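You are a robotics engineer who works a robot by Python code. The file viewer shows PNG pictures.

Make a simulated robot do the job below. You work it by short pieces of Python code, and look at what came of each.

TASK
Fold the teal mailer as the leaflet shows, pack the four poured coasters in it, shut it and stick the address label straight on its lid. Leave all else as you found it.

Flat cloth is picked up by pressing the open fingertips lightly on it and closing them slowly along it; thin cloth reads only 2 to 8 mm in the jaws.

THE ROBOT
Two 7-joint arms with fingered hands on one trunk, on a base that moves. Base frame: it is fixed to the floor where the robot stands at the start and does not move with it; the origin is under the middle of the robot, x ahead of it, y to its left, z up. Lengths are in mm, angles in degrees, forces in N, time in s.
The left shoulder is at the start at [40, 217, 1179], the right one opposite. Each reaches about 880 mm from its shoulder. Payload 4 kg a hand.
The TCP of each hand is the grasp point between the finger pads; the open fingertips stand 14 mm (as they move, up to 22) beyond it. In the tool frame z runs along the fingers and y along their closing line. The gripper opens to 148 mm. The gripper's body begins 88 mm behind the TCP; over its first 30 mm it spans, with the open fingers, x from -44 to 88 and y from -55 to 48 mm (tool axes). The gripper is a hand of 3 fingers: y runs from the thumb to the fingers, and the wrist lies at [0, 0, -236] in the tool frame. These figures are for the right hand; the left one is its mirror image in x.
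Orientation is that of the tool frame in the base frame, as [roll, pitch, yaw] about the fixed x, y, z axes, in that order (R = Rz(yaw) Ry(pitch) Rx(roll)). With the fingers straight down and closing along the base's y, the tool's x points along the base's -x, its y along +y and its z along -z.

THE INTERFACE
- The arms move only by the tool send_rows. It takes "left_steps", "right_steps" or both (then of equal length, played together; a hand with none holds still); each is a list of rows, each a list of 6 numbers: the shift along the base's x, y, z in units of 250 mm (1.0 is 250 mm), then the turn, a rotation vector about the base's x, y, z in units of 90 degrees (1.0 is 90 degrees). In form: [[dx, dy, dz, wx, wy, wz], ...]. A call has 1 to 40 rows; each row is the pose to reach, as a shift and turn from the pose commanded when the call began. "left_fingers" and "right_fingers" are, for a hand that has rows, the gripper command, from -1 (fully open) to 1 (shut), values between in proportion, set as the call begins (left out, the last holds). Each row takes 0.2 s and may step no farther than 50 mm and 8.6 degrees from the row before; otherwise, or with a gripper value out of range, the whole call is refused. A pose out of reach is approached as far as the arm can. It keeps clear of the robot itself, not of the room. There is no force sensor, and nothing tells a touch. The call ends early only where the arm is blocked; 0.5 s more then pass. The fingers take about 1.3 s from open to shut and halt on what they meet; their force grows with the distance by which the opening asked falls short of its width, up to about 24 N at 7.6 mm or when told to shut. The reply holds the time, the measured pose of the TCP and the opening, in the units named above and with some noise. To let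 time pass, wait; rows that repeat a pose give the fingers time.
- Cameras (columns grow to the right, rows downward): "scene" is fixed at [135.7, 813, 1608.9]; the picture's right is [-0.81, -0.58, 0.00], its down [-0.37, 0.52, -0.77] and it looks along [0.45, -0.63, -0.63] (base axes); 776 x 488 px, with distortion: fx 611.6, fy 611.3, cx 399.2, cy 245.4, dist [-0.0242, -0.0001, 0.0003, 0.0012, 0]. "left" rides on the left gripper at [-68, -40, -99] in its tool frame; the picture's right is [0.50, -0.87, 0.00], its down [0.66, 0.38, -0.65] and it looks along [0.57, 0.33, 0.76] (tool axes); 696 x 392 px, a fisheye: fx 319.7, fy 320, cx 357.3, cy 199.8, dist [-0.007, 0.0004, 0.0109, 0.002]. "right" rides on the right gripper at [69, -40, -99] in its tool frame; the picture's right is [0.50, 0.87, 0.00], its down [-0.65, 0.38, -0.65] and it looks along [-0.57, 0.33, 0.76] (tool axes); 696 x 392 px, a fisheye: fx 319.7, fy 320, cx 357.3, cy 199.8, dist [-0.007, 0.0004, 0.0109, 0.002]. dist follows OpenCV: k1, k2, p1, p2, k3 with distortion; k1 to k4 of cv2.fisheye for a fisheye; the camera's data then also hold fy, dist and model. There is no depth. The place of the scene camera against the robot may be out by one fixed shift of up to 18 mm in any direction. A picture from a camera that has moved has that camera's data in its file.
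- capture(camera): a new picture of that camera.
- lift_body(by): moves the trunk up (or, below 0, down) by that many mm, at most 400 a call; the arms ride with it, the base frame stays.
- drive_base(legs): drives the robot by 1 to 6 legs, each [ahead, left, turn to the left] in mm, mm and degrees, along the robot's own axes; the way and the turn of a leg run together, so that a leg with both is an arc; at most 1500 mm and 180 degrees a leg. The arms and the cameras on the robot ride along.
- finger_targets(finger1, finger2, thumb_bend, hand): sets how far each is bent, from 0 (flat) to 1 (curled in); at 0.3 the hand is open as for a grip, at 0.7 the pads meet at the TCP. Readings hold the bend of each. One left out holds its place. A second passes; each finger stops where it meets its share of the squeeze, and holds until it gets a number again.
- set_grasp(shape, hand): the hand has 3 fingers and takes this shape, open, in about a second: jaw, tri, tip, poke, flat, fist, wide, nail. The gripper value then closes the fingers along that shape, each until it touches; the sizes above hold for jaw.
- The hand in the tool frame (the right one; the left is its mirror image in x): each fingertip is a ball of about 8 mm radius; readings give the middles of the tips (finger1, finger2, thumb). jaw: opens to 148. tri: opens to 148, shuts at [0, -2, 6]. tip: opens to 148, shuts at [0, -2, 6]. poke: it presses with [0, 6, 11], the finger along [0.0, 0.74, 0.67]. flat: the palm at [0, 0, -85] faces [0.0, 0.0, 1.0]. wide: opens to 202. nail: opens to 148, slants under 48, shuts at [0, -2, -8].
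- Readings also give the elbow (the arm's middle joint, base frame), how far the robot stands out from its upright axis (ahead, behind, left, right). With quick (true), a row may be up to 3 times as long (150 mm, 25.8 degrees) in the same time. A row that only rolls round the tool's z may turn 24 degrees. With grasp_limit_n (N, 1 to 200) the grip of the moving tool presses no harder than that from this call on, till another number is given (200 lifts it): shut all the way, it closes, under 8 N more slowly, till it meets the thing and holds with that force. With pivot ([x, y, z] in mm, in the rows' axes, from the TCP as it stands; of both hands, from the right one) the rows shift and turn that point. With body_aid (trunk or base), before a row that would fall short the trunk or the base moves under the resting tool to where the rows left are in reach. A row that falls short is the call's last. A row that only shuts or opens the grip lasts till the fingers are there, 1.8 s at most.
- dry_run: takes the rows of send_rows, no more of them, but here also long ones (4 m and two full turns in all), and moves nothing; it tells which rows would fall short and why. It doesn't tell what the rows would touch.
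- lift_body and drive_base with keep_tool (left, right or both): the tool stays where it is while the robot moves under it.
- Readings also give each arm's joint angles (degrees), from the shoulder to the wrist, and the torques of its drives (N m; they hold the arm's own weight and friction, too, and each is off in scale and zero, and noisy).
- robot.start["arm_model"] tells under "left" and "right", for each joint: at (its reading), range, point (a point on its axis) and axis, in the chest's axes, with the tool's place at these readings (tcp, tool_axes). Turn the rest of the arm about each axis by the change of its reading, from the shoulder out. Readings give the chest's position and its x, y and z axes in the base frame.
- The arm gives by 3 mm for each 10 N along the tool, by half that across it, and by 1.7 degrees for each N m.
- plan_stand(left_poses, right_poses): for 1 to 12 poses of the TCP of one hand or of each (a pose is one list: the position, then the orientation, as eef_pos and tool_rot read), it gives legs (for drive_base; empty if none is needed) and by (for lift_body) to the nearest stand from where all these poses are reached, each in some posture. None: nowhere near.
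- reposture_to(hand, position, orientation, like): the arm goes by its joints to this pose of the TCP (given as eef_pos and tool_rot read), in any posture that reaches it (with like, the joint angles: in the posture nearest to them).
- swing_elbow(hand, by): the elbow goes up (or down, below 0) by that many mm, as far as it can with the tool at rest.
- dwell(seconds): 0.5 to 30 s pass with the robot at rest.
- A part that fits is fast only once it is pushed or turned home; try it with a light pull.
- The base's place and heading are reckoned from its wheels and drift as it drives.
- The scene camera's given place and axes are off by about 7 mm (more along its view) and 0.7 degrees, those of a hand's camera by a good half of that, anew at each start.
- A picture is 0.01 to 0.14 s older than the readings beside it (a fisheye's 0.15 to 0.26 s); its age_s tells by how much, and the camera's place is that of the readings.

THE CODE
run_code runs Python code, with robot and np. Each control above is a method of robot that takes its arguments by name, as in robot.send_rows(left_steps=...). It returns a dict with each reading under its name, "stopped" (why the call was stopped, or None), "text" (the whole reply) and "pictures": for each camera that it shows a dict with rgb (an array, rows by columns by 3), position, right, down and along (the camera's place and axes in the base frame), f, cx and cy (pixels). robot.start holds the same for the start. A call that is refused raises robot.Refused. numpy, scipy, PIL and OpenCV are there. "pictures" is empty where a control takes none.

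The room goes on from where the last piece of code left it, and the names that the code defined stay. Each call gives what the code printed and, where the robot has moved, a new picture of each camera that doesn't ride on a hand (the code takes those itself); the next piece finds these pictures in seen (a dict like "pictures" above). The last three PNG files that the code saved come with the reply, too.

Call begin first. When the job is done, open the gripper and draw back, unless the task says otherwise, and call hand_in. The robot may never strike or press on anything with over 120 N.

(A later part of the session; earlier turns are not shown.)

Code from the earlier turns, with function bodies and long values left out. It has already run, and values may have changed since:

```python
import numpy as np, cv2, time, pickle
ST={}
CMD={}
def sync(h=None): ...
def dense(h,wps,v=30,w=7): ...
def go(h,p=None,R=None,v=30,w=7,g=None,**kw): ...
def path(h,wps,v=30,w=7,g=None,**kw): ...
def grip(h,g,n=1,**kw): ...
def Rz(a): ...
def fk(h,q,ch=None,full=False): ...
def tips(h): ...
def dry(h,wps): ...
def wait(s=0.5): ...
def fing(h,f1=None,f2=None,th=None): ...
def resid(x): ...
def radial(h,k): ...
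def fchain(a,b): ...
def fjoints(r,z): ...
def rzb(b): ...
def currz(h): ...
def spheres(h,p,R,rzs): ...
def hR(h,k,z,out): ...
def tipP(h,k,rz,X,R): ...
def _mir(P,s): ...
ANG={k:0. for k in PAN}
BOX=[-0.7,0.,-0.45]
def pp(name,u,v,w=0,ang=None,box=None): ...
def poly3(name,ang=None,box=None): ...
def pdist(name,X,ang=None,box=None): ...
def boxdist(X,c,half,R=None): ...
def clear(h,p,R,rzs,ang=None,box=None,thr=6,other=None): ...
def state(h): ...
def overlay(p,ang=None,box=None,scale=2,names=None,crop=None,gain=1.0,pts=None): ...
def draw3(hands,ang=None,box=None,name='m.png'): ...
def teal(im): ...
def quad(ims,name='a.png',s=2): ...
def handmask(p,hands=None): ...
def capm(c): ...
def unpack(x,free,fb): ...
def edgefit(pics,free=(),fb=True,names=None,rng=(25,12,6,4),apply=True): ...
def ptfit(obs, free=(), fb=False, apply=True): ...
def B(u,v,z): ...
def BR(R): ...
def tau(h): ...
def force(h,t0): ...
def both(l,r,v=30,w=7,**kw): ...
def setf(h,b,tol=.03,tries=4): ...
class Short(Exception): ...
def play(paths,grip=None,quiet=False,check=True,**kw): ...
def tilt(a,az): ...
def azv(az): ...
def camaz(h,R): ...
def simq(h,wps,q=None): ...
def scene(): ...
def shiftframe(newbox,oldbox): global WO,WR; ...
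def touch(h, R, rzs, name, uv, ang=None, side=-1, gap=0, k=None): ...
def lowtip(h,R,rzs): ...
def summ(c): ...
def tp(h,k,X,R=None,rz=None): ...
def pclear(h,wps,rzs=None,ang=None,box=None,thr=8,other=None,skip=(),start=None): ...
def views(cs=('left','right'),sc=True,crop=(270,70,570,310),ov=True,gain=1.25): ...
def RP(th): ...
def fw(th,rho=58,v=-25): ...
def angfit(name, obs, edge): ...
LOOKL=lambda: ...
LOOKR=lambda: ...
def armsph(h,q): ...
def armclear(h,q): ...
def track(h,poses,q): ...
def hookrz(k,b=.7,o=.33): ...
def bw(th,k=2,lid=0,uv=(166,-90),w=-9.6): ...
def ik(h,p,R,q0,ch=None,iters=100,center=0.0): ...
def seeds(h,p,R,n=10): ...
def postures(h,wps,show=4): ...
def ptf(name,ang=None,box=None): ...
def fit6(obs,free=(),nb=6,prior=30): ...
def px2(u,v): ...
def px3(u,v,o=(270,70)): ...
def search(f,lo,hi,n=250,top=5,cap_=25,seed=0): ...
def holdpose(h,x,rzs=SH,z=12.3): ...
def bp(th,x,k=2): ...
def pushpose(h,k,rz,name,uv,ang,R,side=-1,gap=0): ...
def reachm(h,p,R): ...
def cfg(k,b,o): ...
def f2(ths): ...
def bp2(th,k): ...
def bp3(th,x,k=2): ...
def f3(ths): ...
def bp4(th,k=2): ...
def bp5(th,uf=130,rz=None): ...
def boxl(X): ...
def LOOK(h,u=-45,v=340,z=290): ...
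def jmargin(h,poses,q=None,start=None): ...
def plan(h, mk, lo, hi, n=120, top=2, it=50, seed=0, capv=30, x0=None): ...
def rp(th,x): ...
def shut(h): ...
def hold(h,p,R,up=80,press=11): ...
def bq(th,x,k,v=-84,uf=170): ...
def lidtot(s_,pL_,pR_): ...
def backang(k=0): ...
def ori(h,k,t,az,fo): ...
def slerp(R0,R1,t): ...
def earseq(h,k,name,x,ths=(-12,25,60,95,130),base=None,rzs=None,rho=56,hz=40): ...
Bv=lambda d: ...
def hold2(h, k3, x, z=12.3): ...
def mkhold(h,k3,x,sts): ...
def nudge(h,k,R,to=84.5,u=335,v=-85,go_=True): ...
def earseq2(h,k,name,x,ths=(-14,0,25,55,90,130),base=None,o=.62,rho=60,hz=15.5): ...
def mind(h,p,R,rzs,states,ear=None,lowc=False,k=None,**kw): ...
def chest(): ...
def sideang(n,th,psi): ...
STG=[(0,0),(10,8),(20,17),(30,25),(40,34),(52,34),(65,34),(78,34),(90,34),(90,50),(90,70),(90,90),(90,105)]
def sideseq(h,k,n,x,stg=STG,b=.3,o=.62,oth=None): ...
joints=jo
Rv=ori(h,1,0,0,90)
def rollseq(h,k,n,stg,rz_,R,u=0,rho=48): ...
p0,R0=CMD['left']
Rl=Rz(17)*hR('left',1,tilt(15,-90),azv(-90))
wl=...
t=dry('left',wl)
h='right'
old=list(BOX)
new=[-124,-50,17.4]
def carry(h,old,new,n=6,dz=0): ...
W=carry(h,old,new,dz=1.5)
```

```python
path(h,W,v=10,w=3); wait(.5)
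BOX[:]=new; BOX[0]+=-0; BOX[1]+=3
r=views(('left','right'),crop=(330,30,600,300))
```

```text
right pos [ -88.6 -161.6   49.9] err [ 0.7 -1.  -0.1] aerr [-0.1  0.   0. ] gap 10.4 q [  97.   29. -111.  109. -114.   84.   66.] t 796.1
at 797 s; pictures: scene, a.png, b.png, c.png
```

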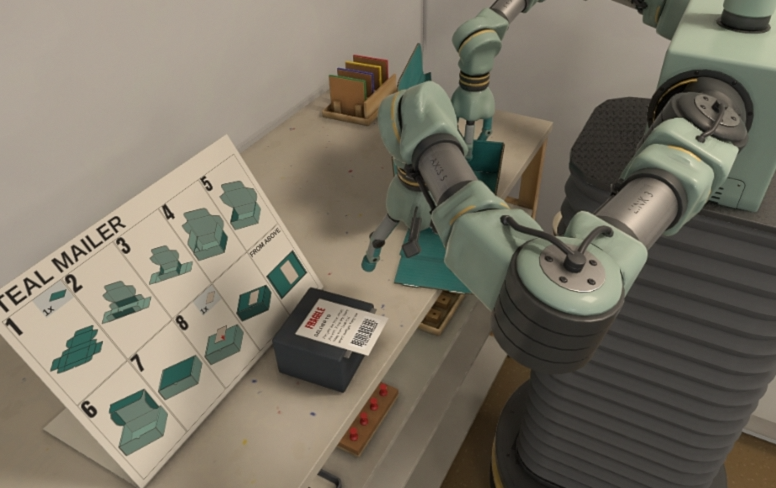

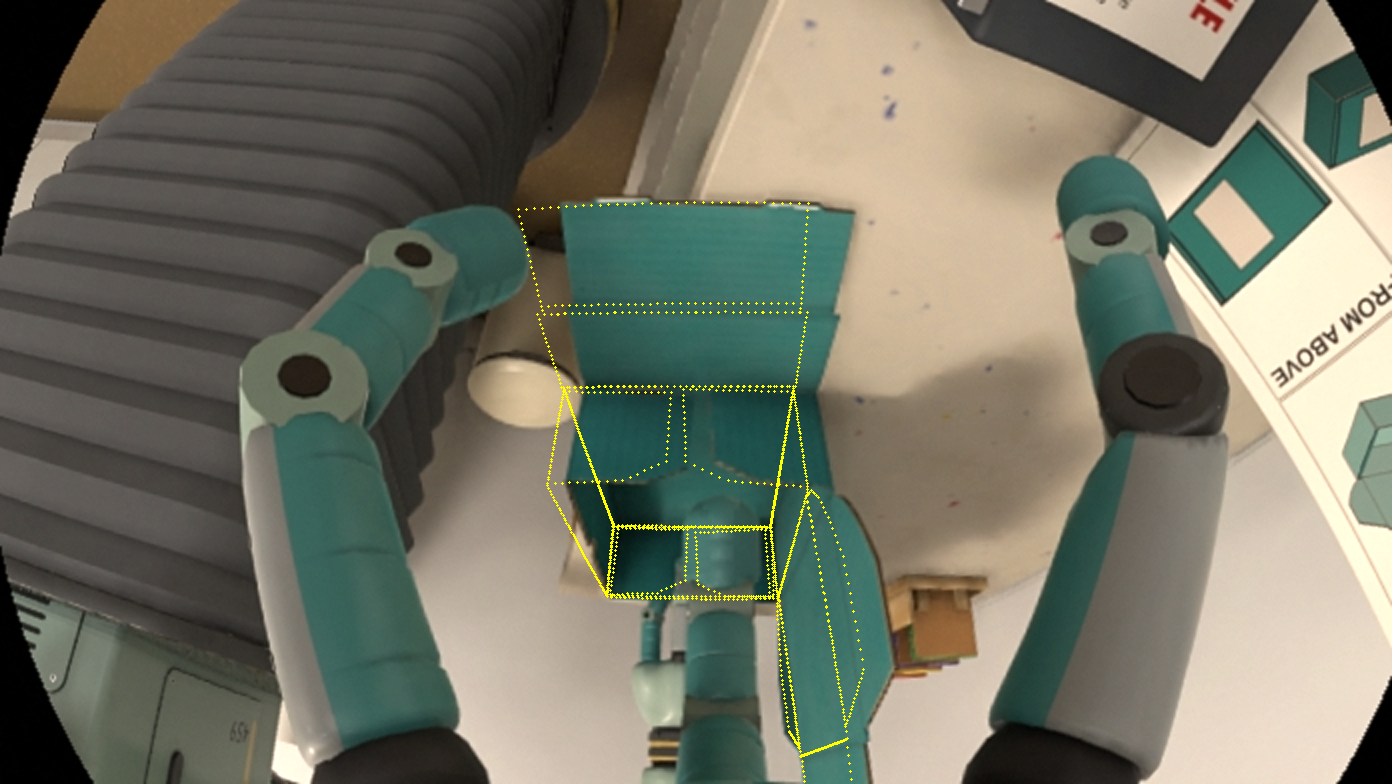

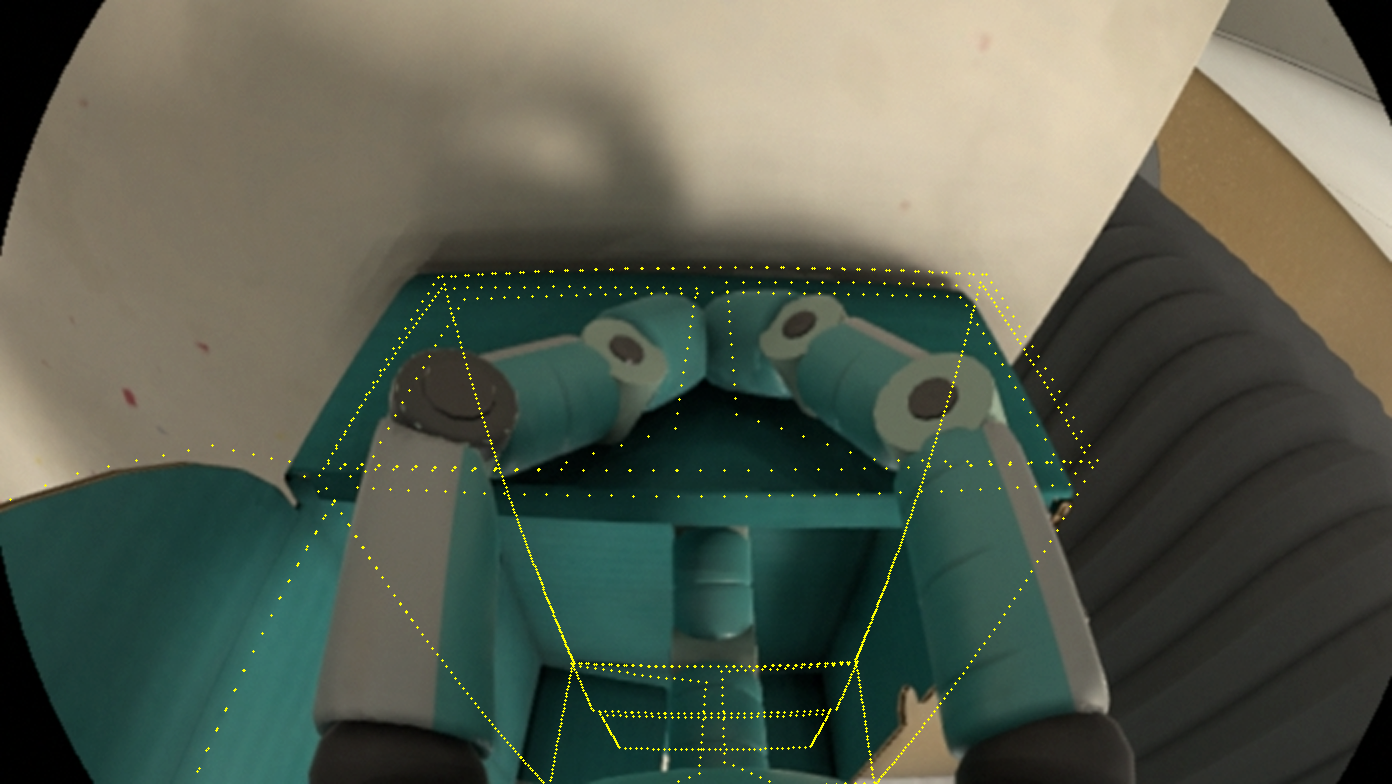

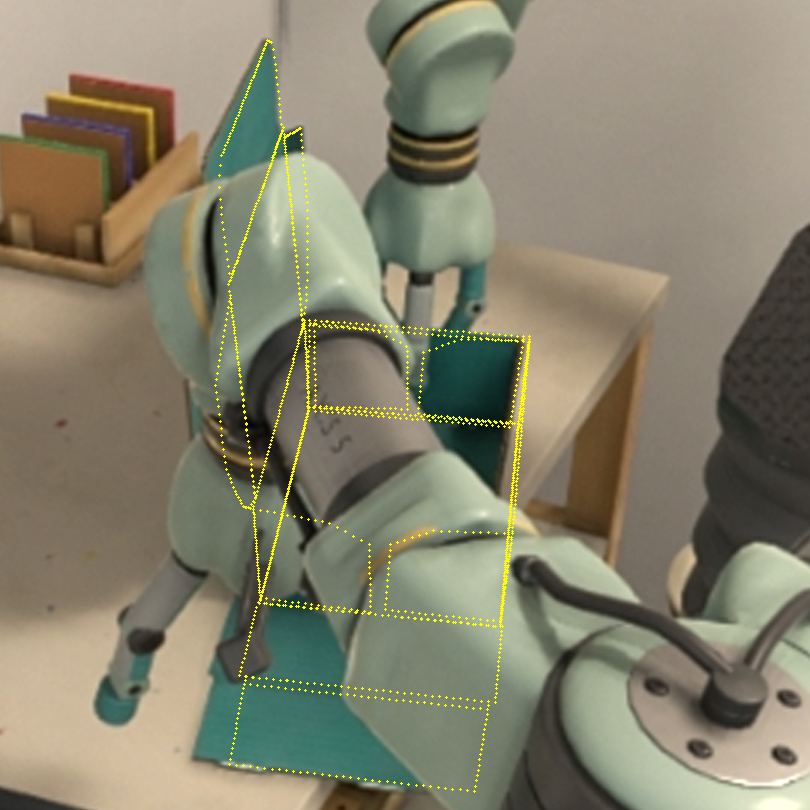

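```python
obs=[(r['left'],px2(561,203),'inL',(-70.5,268)),(r['left'],px2(854,211),'inL',(70.5,268)),(r['left'],px2(839,316),'sideL',(77.5,190)),(r['right'],px2(417,275),'floor',(76.3,-118.5)),(r['right'],px2(967,293),'floor',(-76.3,-118.5)),(r['scene'],px3(193,757,(330,30)),'inL',(70.5,268))]
a_,b_=fit6(obs,(),nb=3); BOX[:]=b_
new=[-124,-49,18]
W=carry(h,list(BOX),new,n=3,dz=1); path(h,W,v=8,w=3); wait(.5); BOX[:]=new
grip(h,.3,n=5,quiet=True,grasp_limit_n=200); wait(.5); go(h,CMD[h][0]+[0,0,75],None,v=15)
r=views(('left','right'),crop=(330,30,600,300))
```

```text
box [-115.   -41.8   14.7] {} res [-0.2 -2.5 -0.  -2.   0.1 -0.8  4.6 -2.2 -1.6 -2.3 -0.8  0.3]
right pos [ -91.3 -166.4   49.5] err [ 0.3 -0.2 -0.5] aerr [ 0.   0.  -0.2] gap 10.4 q [  97.   30. -112.  110. -114.   84.   63.] t 797.8
right pos [ -91.5 -166.2  125.2] err [-0.   0.   0.2] aerr [-0.  -0.  -0.2] gap 53.6 q [ 105.   31. -108.  111. -108.   91.   59.] t 802.2
at 802 s; pictures: scene, a.png, b.png, c.png
```

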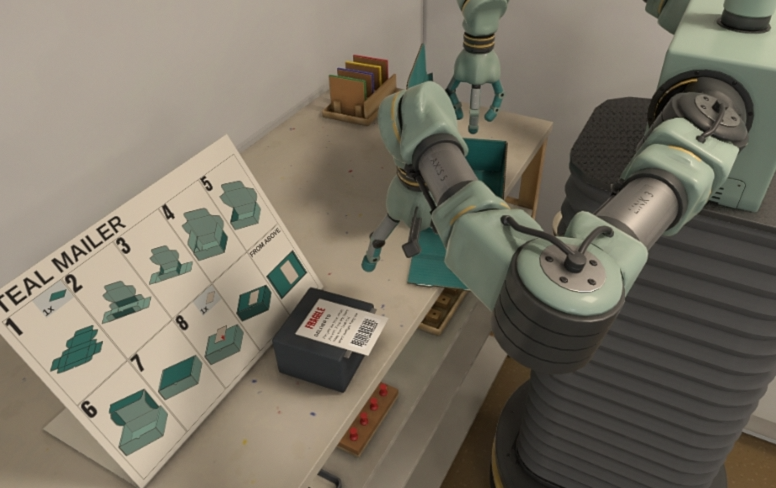

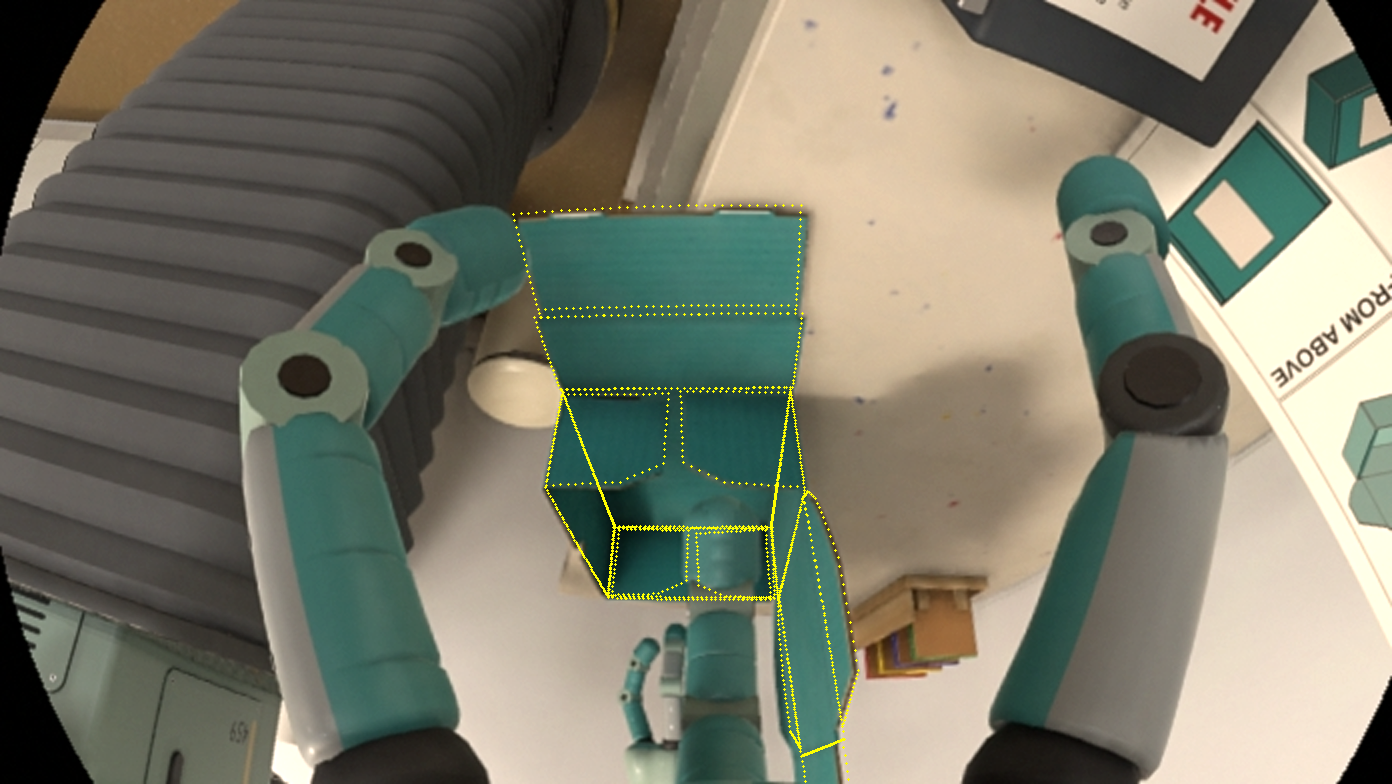

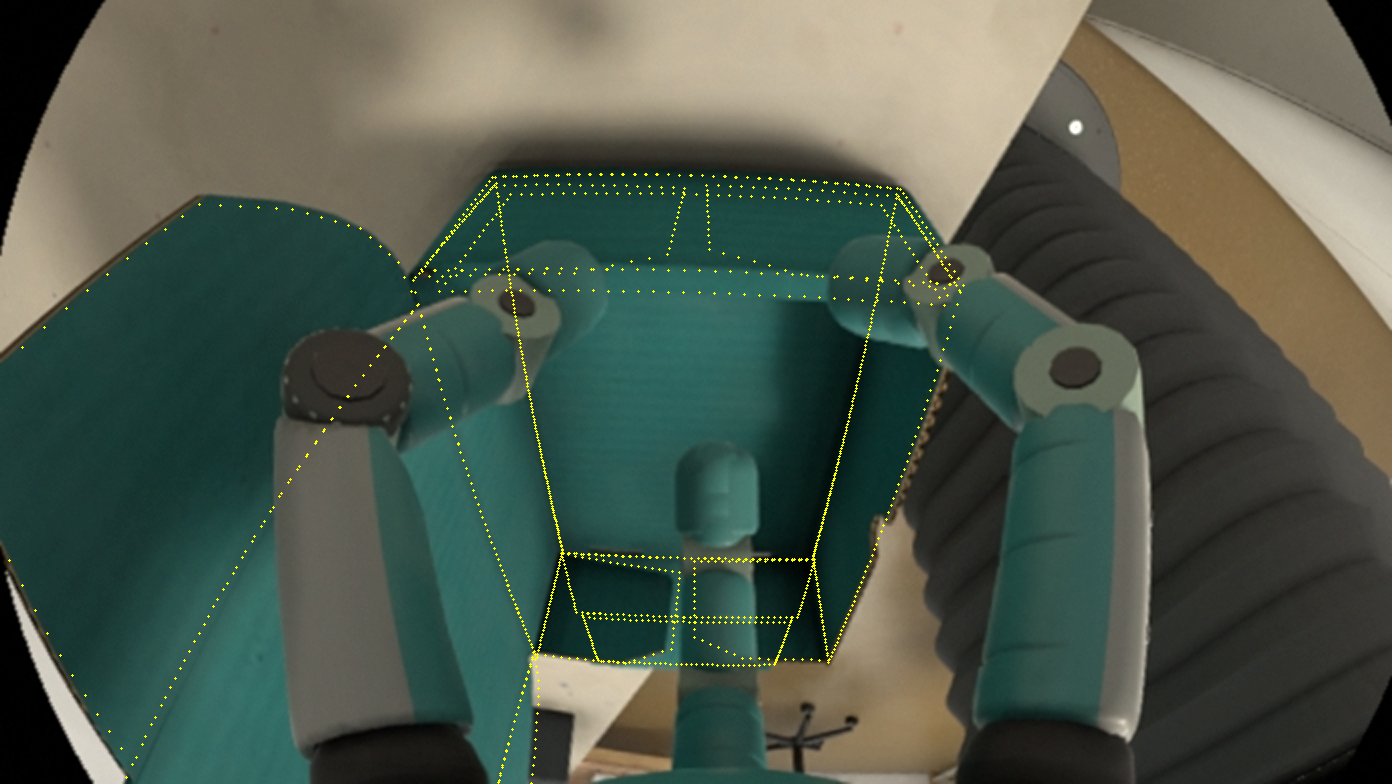

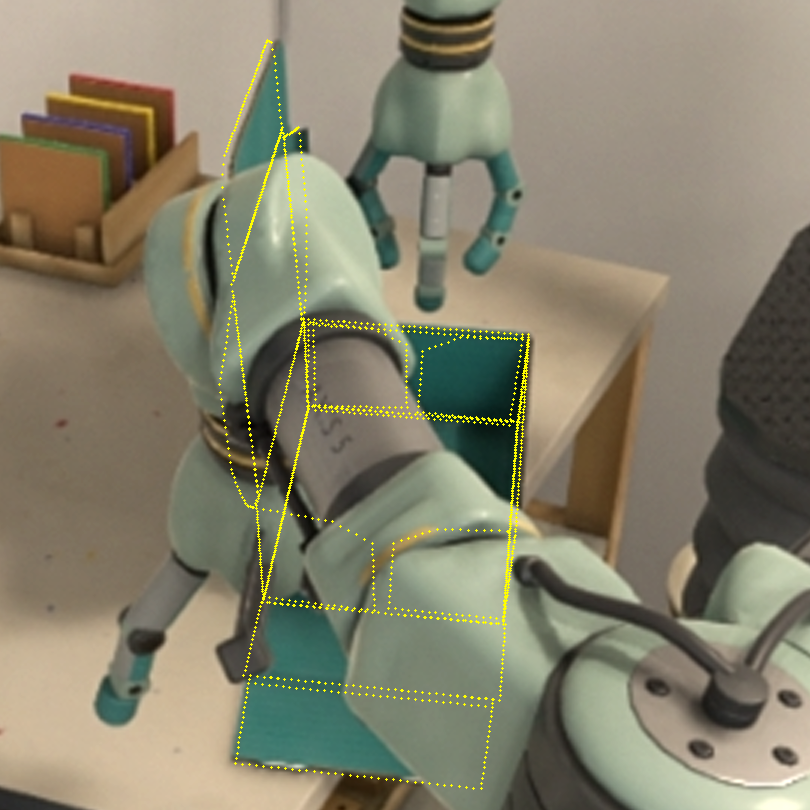

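```python
obs=[(r['left'],px2(808,214),'inL',(70.5,268)),(r['left'],px2(804,316),'sideL',(77.5,190)),(r['left'],px2(546,487),'front',(-148.5,115)),(r['right'],px2(493,173),'floor',(76.3,-118.5)),(r['right'],px2(902,186),'floor',(-76.3,-118.5)),(r['scene'],px3(234,761,(330,30)),'inL',(70.5,268)),(r['scene'],px3(532,334,(330,30)),'front',(-148.5,-117)),(r['right'],px2(828,662),'front',(-148.5,115)),(r['right'],px2(533,654),'back',(150,111)),(r['right'],px2(199,196),'dustR',(214,-170)),(r['left'],px2(856,674),'dustL',(214,170))]
a_,b_=fit6(obs,('front','back','lid'),nb=3); BOX[:]=b_; ANG.update(a_)
xh=[-31,-37,180,8,.46,.3]; pH,RH,rzH=hold2('right',2,xh)
print(summ(clear('right',pH,RH,rzH,dict(ANG,**sideang('L',90,50)),thr=30)))
wr=[(B(-20,-50,135),slerp(CMD['right'][1],RH,.5)),(pH+[0,0,105],RH)]
print(pclear('right',wr,thr=25),pclear('right',[(pH,RH)],rzH,thr=25,start=wr[-1]),simq('right',wr+[(pH,RH)]),dry('right',wr+[(pH,RH)]))
oth=('right',pH,RH,rzH)
xs=plan('left',lambda x:sideseq('left',1,'L',x,stg=[STG[i] for i in (0,2,4,6,8)],oth=oth),[25,-120,-110,5,-130,-110,0,-150,-100],[45,-30,-60,35,-30,-70,12,-30,-80],n=30,top=2,it=40,capv=20,x0=[45,-109,-79,17,-130,-70,0,-43,-96])
```

```text
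box [-123.6  -49.5   17.3] {'front': 87.9, 'back': 86.9, 'lid': -4.9} res [ -0.5  -3.3   0.9  -0.5  -0.3  -0.    2.2  -1.2  -0.7   0.4  -1.4  -0.1  -0.1   0.6  -0.3   0.1   0.   -0.7  -0.6  -0.3  -5.6 -58.2]
{'floor': (1.1, 'f0_tip'), 'front': (12.1, 'f2_0'), 'inL': (5.1, 'cam'), 'feR': (13.1, 'f1_1'), 'beR': (24.3, 'f1_1'), 'sideR': (15.6, 'f1_1'), 'stripR': (11.7, 'f1_1'), 'inR': (8.6, 'f1_1'), 'table': (4.4, 'f1_tip'), 'under': (24.4, 'f0_tip')}
{} {'stripR': (8.6, 'f1_1'), 'inR': (8.6, 'f1_1'), 'feR': (13.1, 'f1_1'), 'sideR': (15.6, 'f1_1'), 'floor': (1.1, 'f0_tip'), 'front': (12.1, 'f2_0'), 'table': (4.4, 'f1_tip'), 'beR': (24.3, 'f1_1'), 'under': (24.4, 'f0_tip')} end [  59.   19.  -64.  103. -163.  151.  171.   42.] min [-163.   92.   70.] max [ 113. -109.  163.  171.   42.] right hand would fall short: row 2, 3 (row 2: joint 5, 6, 7 at its end (1 is at the shoulder); short by 6.0 mm and 9.0 degrees; another posture of the arm reaches the last pose; with body_aid the robot looks for a place from which the rows are in reach)
(14.4, 'under:f1_tip') [35.0, -101.0, -66.0, 18.0, -112.0, -105.0, 0.0, -150.0, -85.0]
(14.4, 'under:f1_tip') [31.0, -78.0, -85.0, 23.0, -113.0, -110.0, 6.0, -100.0, -82.0]
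at 802 s; pictures: scene
```

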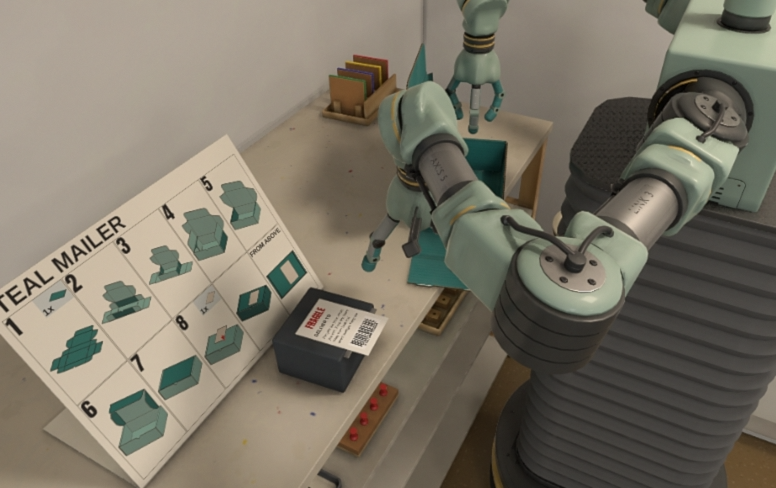

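```python
ANG.update(back=87.5,lid=-2.5)
xh=[-29,-36,180,8,.46,.3]; pH,RH,rzH=hold2('right',0,xh)
print(summ(clear('right',pH,RH,rzH,dict(ANG,**sideang('L',90,50)),thr=30)))
wr=[(pH+[0,0,105],RH)]
print(pclear('right',wr,thr=25),pclear('right',[(pH,RH)],rzH,thr=25,start=wr[-1]),simq('right',wr+[(pH,RH)])); t=dry('right',wr+[(pH,RH)]); print(t)
if 'every row' in t:
    path('right',wr); setf('right',(.3,.46,.46))
    go('right',pH+[0,0,7],RH,v=15); t0=tau('right'); print(boxl(tips('right')))
    go('right',pH+[0,0,-8],RH,v=4); wait(.5); print(force('right',t0),boxl(tips('right')),np.array(currz('right')).ravel())
    setf('left',(.62,.3,.62))
    r=views(('left','right'),crop=(330,30,600,300))
```

```text
{'floor': (1.1, 'f1_tip'), 'front': (10.5, 'f0_0'), 'feR': (14.1, 'f2_1'), 'beR': (23.2, 'f2_1'), 'sideR': (16.6, 'f2_1'), 'stripR': (12.5, 'f2_1'), 'inR': (9.6, 'f2_1'), 'table': (4.4, 'f1_tip'), 'under': (24.4, 'f2_tip')}
{} {'stripR': (9.6, 'f2_1'), 'inR': (9.6, 'f2_1'), 'feR': (14.1, 'f2_1'), 'sideR': (16.6, 'f2_1'), 'floor': (1.1, 'f2_tip'), 'front': (10.5, 'f0_0'), 'beR': (23.2, 'f2_1'), 'table': (4.4, 'f1_tip'), 'under': (24.4, 'f2_tip')} end [  90.   20. -108.  111. -115.   90.  106.    0.] min [-115.   90.   73.] max [ 114. -105.   98.  106.    0.]
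every row is in reach
right pos [-165.5  -99.8  126.1] err [-0.9  0.3 -0.8] aerr [-0.1  0.2 -0.1] gap 53.6 q [ 103.   21. -103.  114. -104.   96.  103.] t 803.7
right fingers [81.3  5.9 52.4  5.6 52.5  5.7]
right pos [-163.5  -99.1   29.4] err [1.1 0.9 0.5] aerr [ 0.1  0.3 -0.2] gap 102.2 q [  92.   20. -108.  112. -113.   89.  106.] t 808.7
[[-134.2  -34.9   35.2]
 [ -27.5    9.8   20.3]
 [ -28.4  -81.3   19.9]]
right pos [-162.6  -99.5   20.7] err [1.9 0.6 6.8] aerr [ 1.5 -0.3 -0. ] gap 95.3 q [  91.   20. -108.  112. -114.   88.  107.] t 810.0
[-2.5  3.4 19.5] [[-136.1  -33.8   26.9]
 [ -29.     8.8   14.9]
 [ -28.8  -79.9   13. ]] [81.3  5.9 49.9  5.  53.5  6. ]
left fingers [23.5  6.1 78.   7.8 22.6  5.8]
at 812 s; pictures: scene, a.png, b.png, c.png
```

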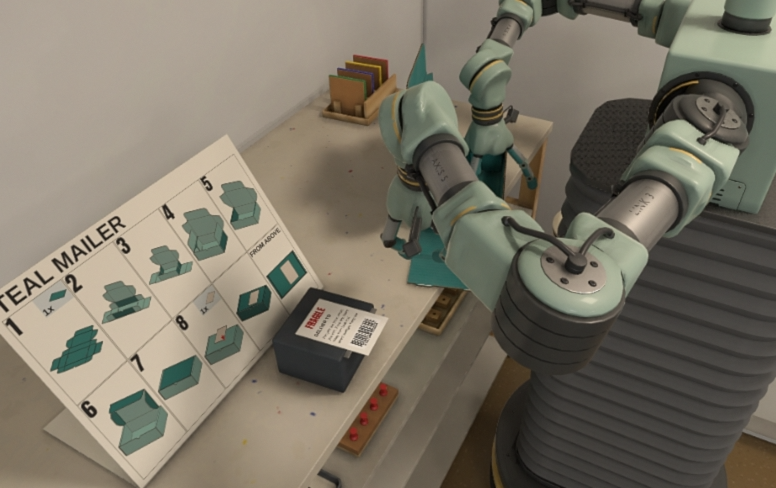

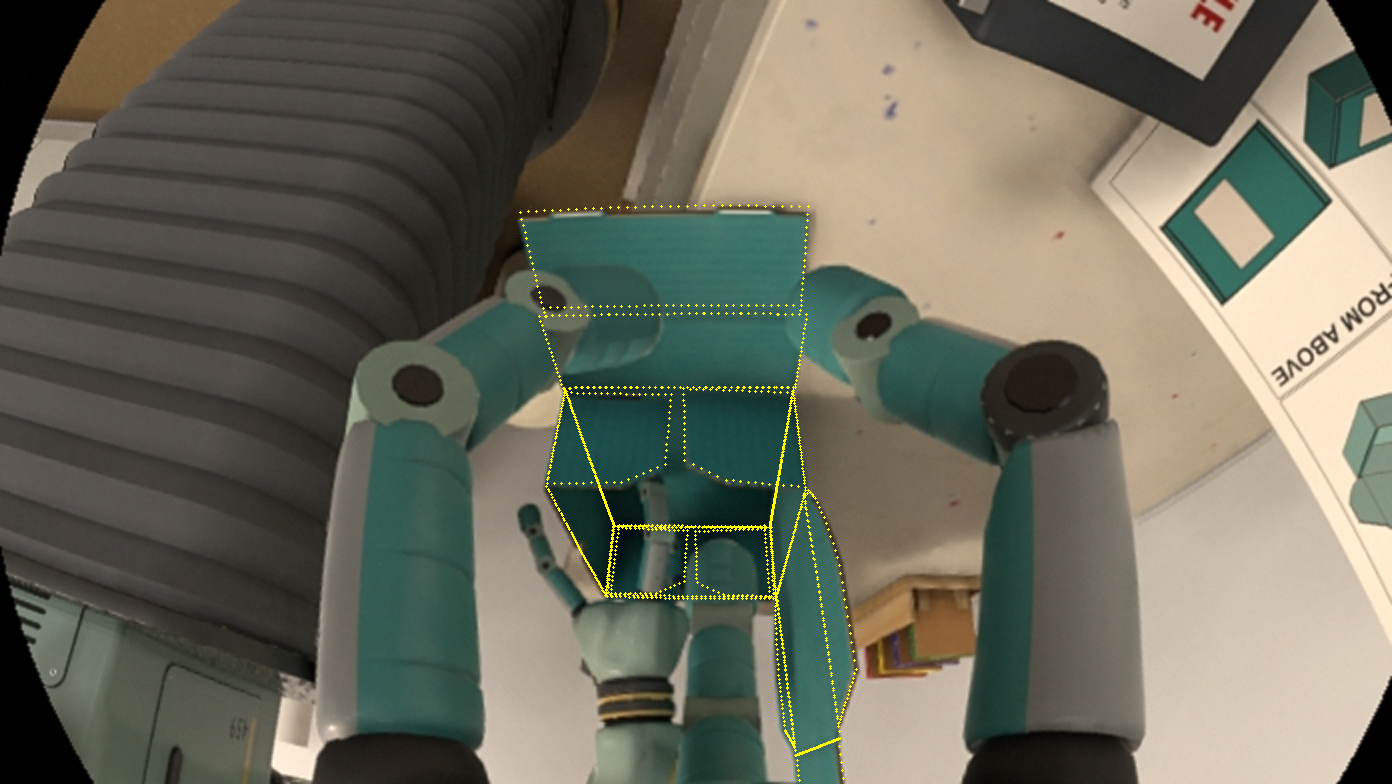

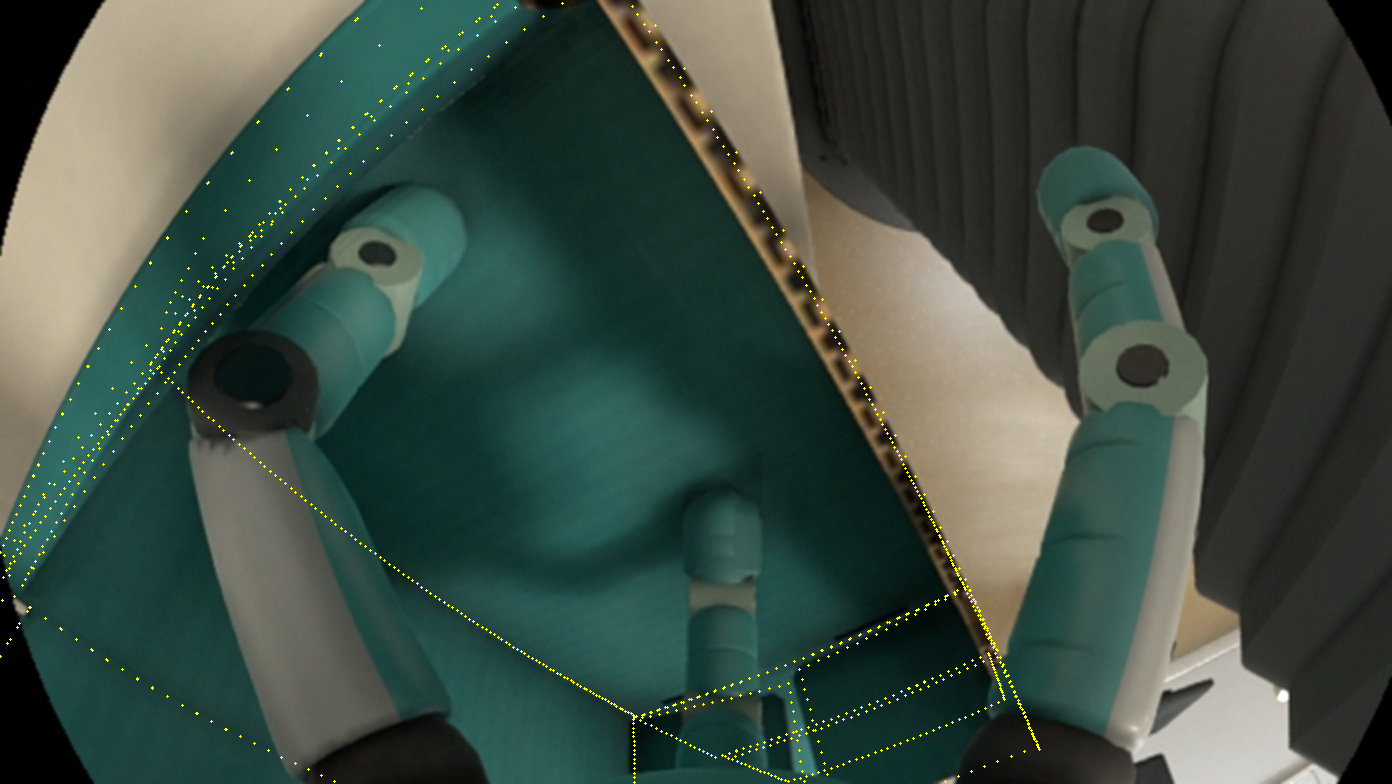

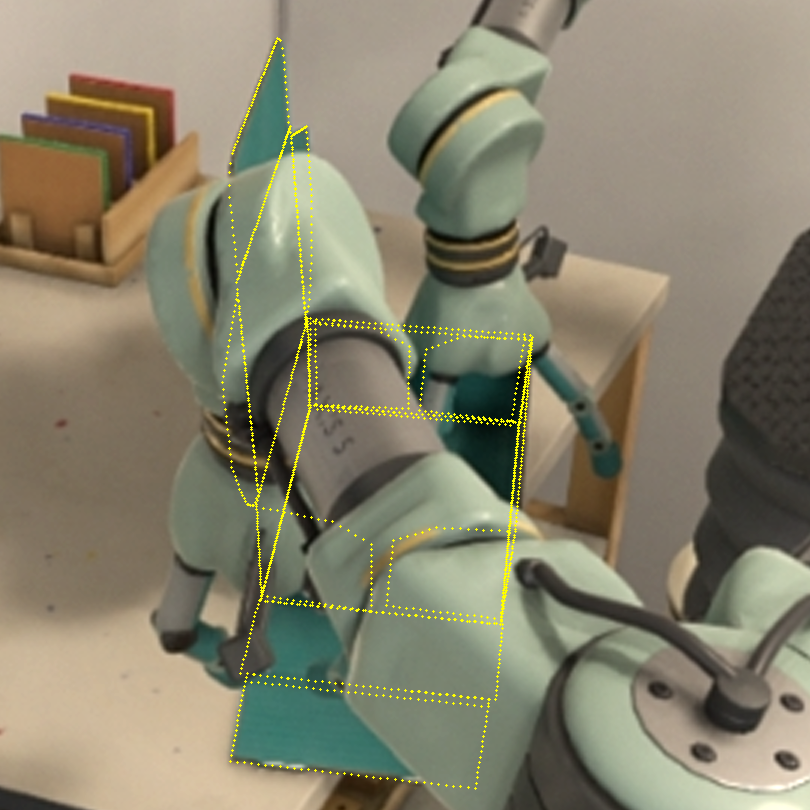

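```python
h='left'; ANG['front']=88.5
S=sideseq(h,1,'L',xs); WS=[(p,R) for p,R,*_ in S]
for p,R,rz_,a,kw in S: print(a['sideL'],a['inL']*2,boxl(p),summ(clear(h,p,R,rz_,a,thr=25,other=state('right'))))
a=(WS[0][0]+Bv([0,42,80]),WS[0][1]); b=(WS[0][0]+Bv([-2,38,-8]),WS[0][1]); c=(WS[0][0]+Bv([0,0,-8]),WS[0][1])
print(pclear(h,[a,b,c],thr=40)); print(simq(h,[a,b,c]+WS)); t=dry(h,[a,b,c]+WS[:12]); print(t)
Q,E=track(h,dense(h,[a,b,c]+WS[:4],40,10),joints(h))
for x in Q[::2]: print(x.round(0),fk(h,x,None,True)[2][3].round(0),armclear(h,x))
```

```text
0 0.0 [-57.  310.6 -55. ] {'inL': (-0.2, 'f1_1'), 'table': (16.9, 'f1_tip'), 'under': (19.4, 'f1_tip')}
10 8.0 [-49.7 315.7 -14.4] {'inL': (0.3, 'f1_2'), 'table': (21.6, 'f1_tip')}
20 17.0 [-42.  308.1  22.6] {'inL': (0.2, 'f1_2')}
30 25.0 [-34.2 295.3  49.1] {'inL': (0.8, 'f1_tip')}
40 34.0 [-26.1 275.3  71.5] {'inL': (1.0, 'f1_tip')}
52 34.0 [-16.4 254.9  88. ] {'inL': (1.1, 'f1_tip')}
65 34.0 [ -5.7 229.  100.9] {'inL': (1.2, 'f1_tip')}
78 34.0 [  4.8 200.3 107.8] {'inL': (1.3, 'f1_tip')}
90 34.0 [ 14.4 172.6 108.8] {'inL': (1.3, 'f1_tip'), 'dustL': (21.5, 'f2_1')}
90 50.0 [  9.1 162.2 107.3] {'inL': (1.3, 'f1_tip'), 'dustL': (21.3, 'f2_1')}
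90 70.0 [  2.2 151.6 101.1] {'inL': (1.3, 'f1_tip')}
90 90.0 [ -5.1 144.7  91.5] {'inL': (1.3, 'f1_tip')}
90 105.0 [ -8.7 142.9  81.3] {'inL': (1.2, 'f1_tip'), 'other': (21.5, 'f1_tip')}
{'printer': (21.3, 'f2_1'), 'inL': (9.0, 'f1_1'), 'table': (20.3, 'f1_tip'), 'under': (21.8, 'f1_tip')}
end [ 112.   29. -124.  128.  111.  -71.  -14.    0.] min [ 97. -92. -80.] max [135. 131. -28. -14.   0.]
every row is in reach
[ 105.   87. -101.  131.  131.  -92.  -56.] [-450.  541.  352.] (np.float64(230.93961802916112), 'printer')
[  97.   93. -108.  132.  123.  -75.  -60.] [-488.  544.  336.] (np.float64(167.17453395389882), 'printer')
[  90.   96. -119.  131.  117.  -55.  -67.] [-513.  544.  330.] (np.float64(114.90785272509888), 'printer')
[  85.   90. -128.  126.  110.  -40.  -75.] [-475.  543.  324.] (np.float64(72.13393275102146), 'printer')
[  82.   80. -131.  125.   97.  -28.  -65.] [-415.  532.  312.] (np.float64(44.712540252372804), 'printer')
[  87.   83. -130.  128.  101.  -36.  -65.] [-432.  537.  321.] (np.float64(59.14147663524457), 'printer')
[  96.   85. -125.  133.  109.  -53.  -61.] [-441.  539.  333.] (np.float64(101.45227289622994), 'printer')
at 812 s; pictures: scene
```

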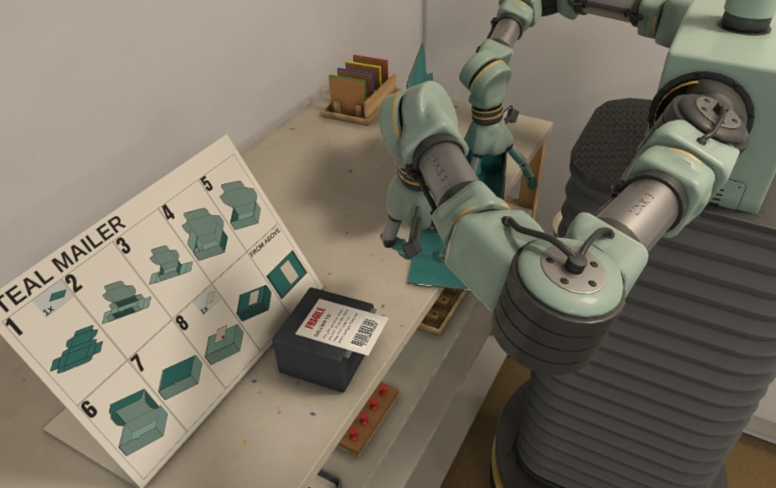

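```python
path(h,[a,b],v=25); go(h,*c,v=10); print(boxl(tips(h)))
path(h,WS[:5],v=10); wait(.5)
ANG.update(sideang('L',40,34)); print(boxl(tips(h))[1])
r=views(('left',),crop=(330,60,600,300))
```

```text
left pos [-282.9  263.8  -61.9] err [ 1.1 -1.8  1.1] aerr [-0.1  0.  -0. ] gap 25.4 q [  76.   86. -125.  123.  109.  -33.  -79.] t 815.6
left pos [-268.9  229.2  -64. ] err [ 1.8 -0.7 -1. ] aerr [-0.1  0.  -0. ] gap 25.4 q [  76.   81. -124.  125.   97.  -30.  -65.] t 817.6
[[-79.5 306.4 -66.2]
 [-13.3 245.2 -33.1]
 [-45.4 321.8 -80.9]]
left pos [-229.4  205.1   70.7] err [ 1.2 -0.3 -0.8] aerr [-0.4  0.3  0.1] gap 25.4 q [  93.   79. -109.  135.  115.  -66.  -55.] t 821.7
[ -7.6 203.9  94.4]
at 822 s; pictures: scene, a.png, c.png
```

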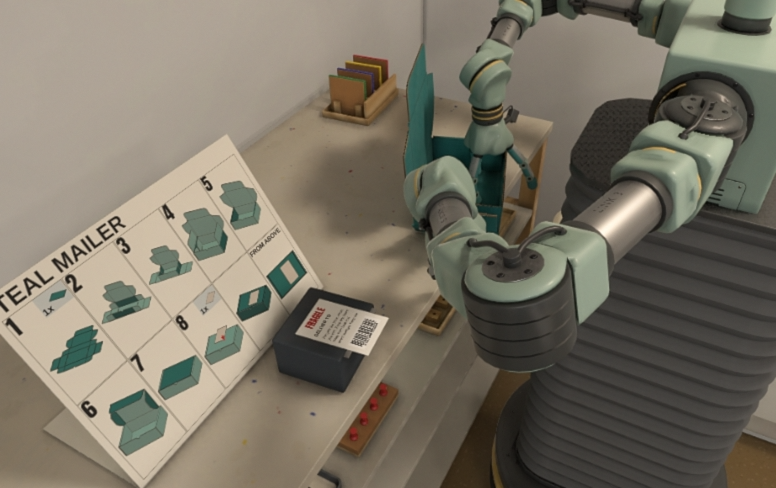

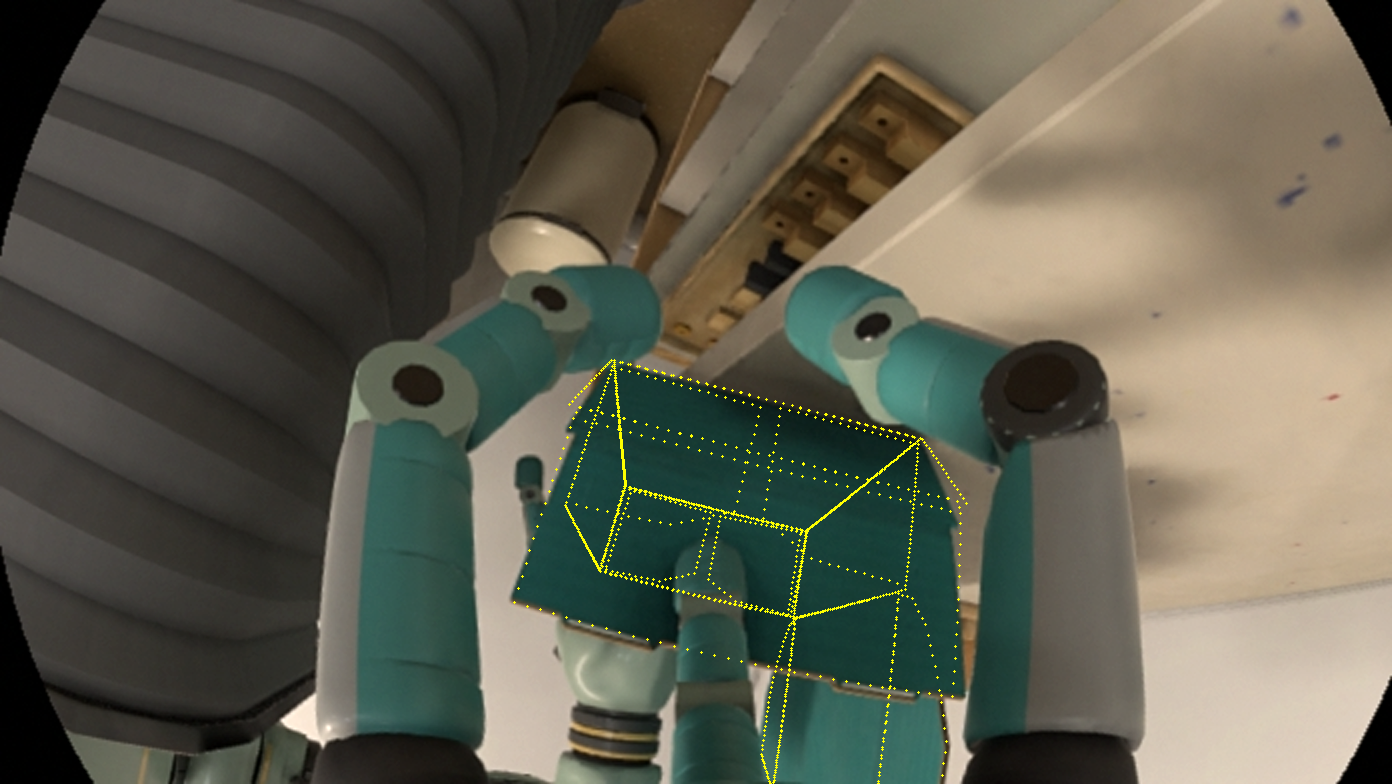

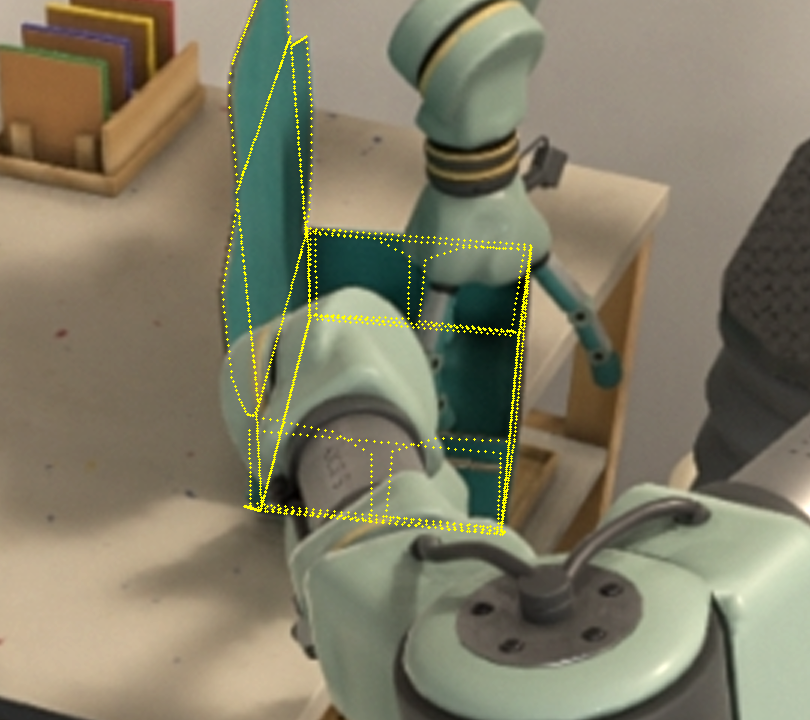

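```python
path(h,WS[5:9],v=10); wait(.5); print(boxl(tips(h))[1])
for w in WS[9:12]:
    go(h,*w,v=8,quiet=True); print(boxl(tips(h))[1],boxl(w[0]+w[1].apply(radial(h,1)*82+[0,0,6])),ST['left_fingertips'][1])
ANG.update(sideang('L',90,88)); wait(.5)
r1=capm(h); overlay(r1,gain=1.4).save('b.png')
Rv=ori(h,1,0,0,-90)
path(h,[WS[10],WS[9],(WS[8][0]+[0,0,12],WS[8][1]),(B(0,225,150),Rv),(B(0,250,165),Rv)],v=15)
grip(h,0,n=6,quiet=True); wait(.5); print(currz(h))
ANG.update(sideang('L',59,42))
r=views(('left',),crop=(330,60,600,300))
```

```text
left pos [-160.6  119.4  108. ] err [ 0.7 -0.1 -0.8] aerr [-0.3  0.1  0.3] gap 25.4 q [ 102.   53. -107.  128.  118.  -74.  -55.] t 825.7
[ -5.3 100.7 123.9]
[ -7.2  88.4 117.5] [ -5.   82.3 120.6] [65.3, 41.7, 9.0]
[ -6.2  74.7 105.5] [ -3.8  69.7 106.6] [64.9, 40.9, 8.2]
[-2.9 65.4 87.9] [-2.6 62.6 89.2] [67.0, 41.2, 7.9]
left pos [-197.6  187.5  164.5] err [ 0.5 -1.6 -0.5] aerr [-0.3  0.3 -0. ] gap 25.4 q [ 122.   53. -116.  136.  130.  -91.  -28.] t 832.9
[(45.3508, 5.4), (44.8544, 6.1), (45.2, 5.9)]
at 835 s; pictures: scene, b.png, a.png, c.png
```

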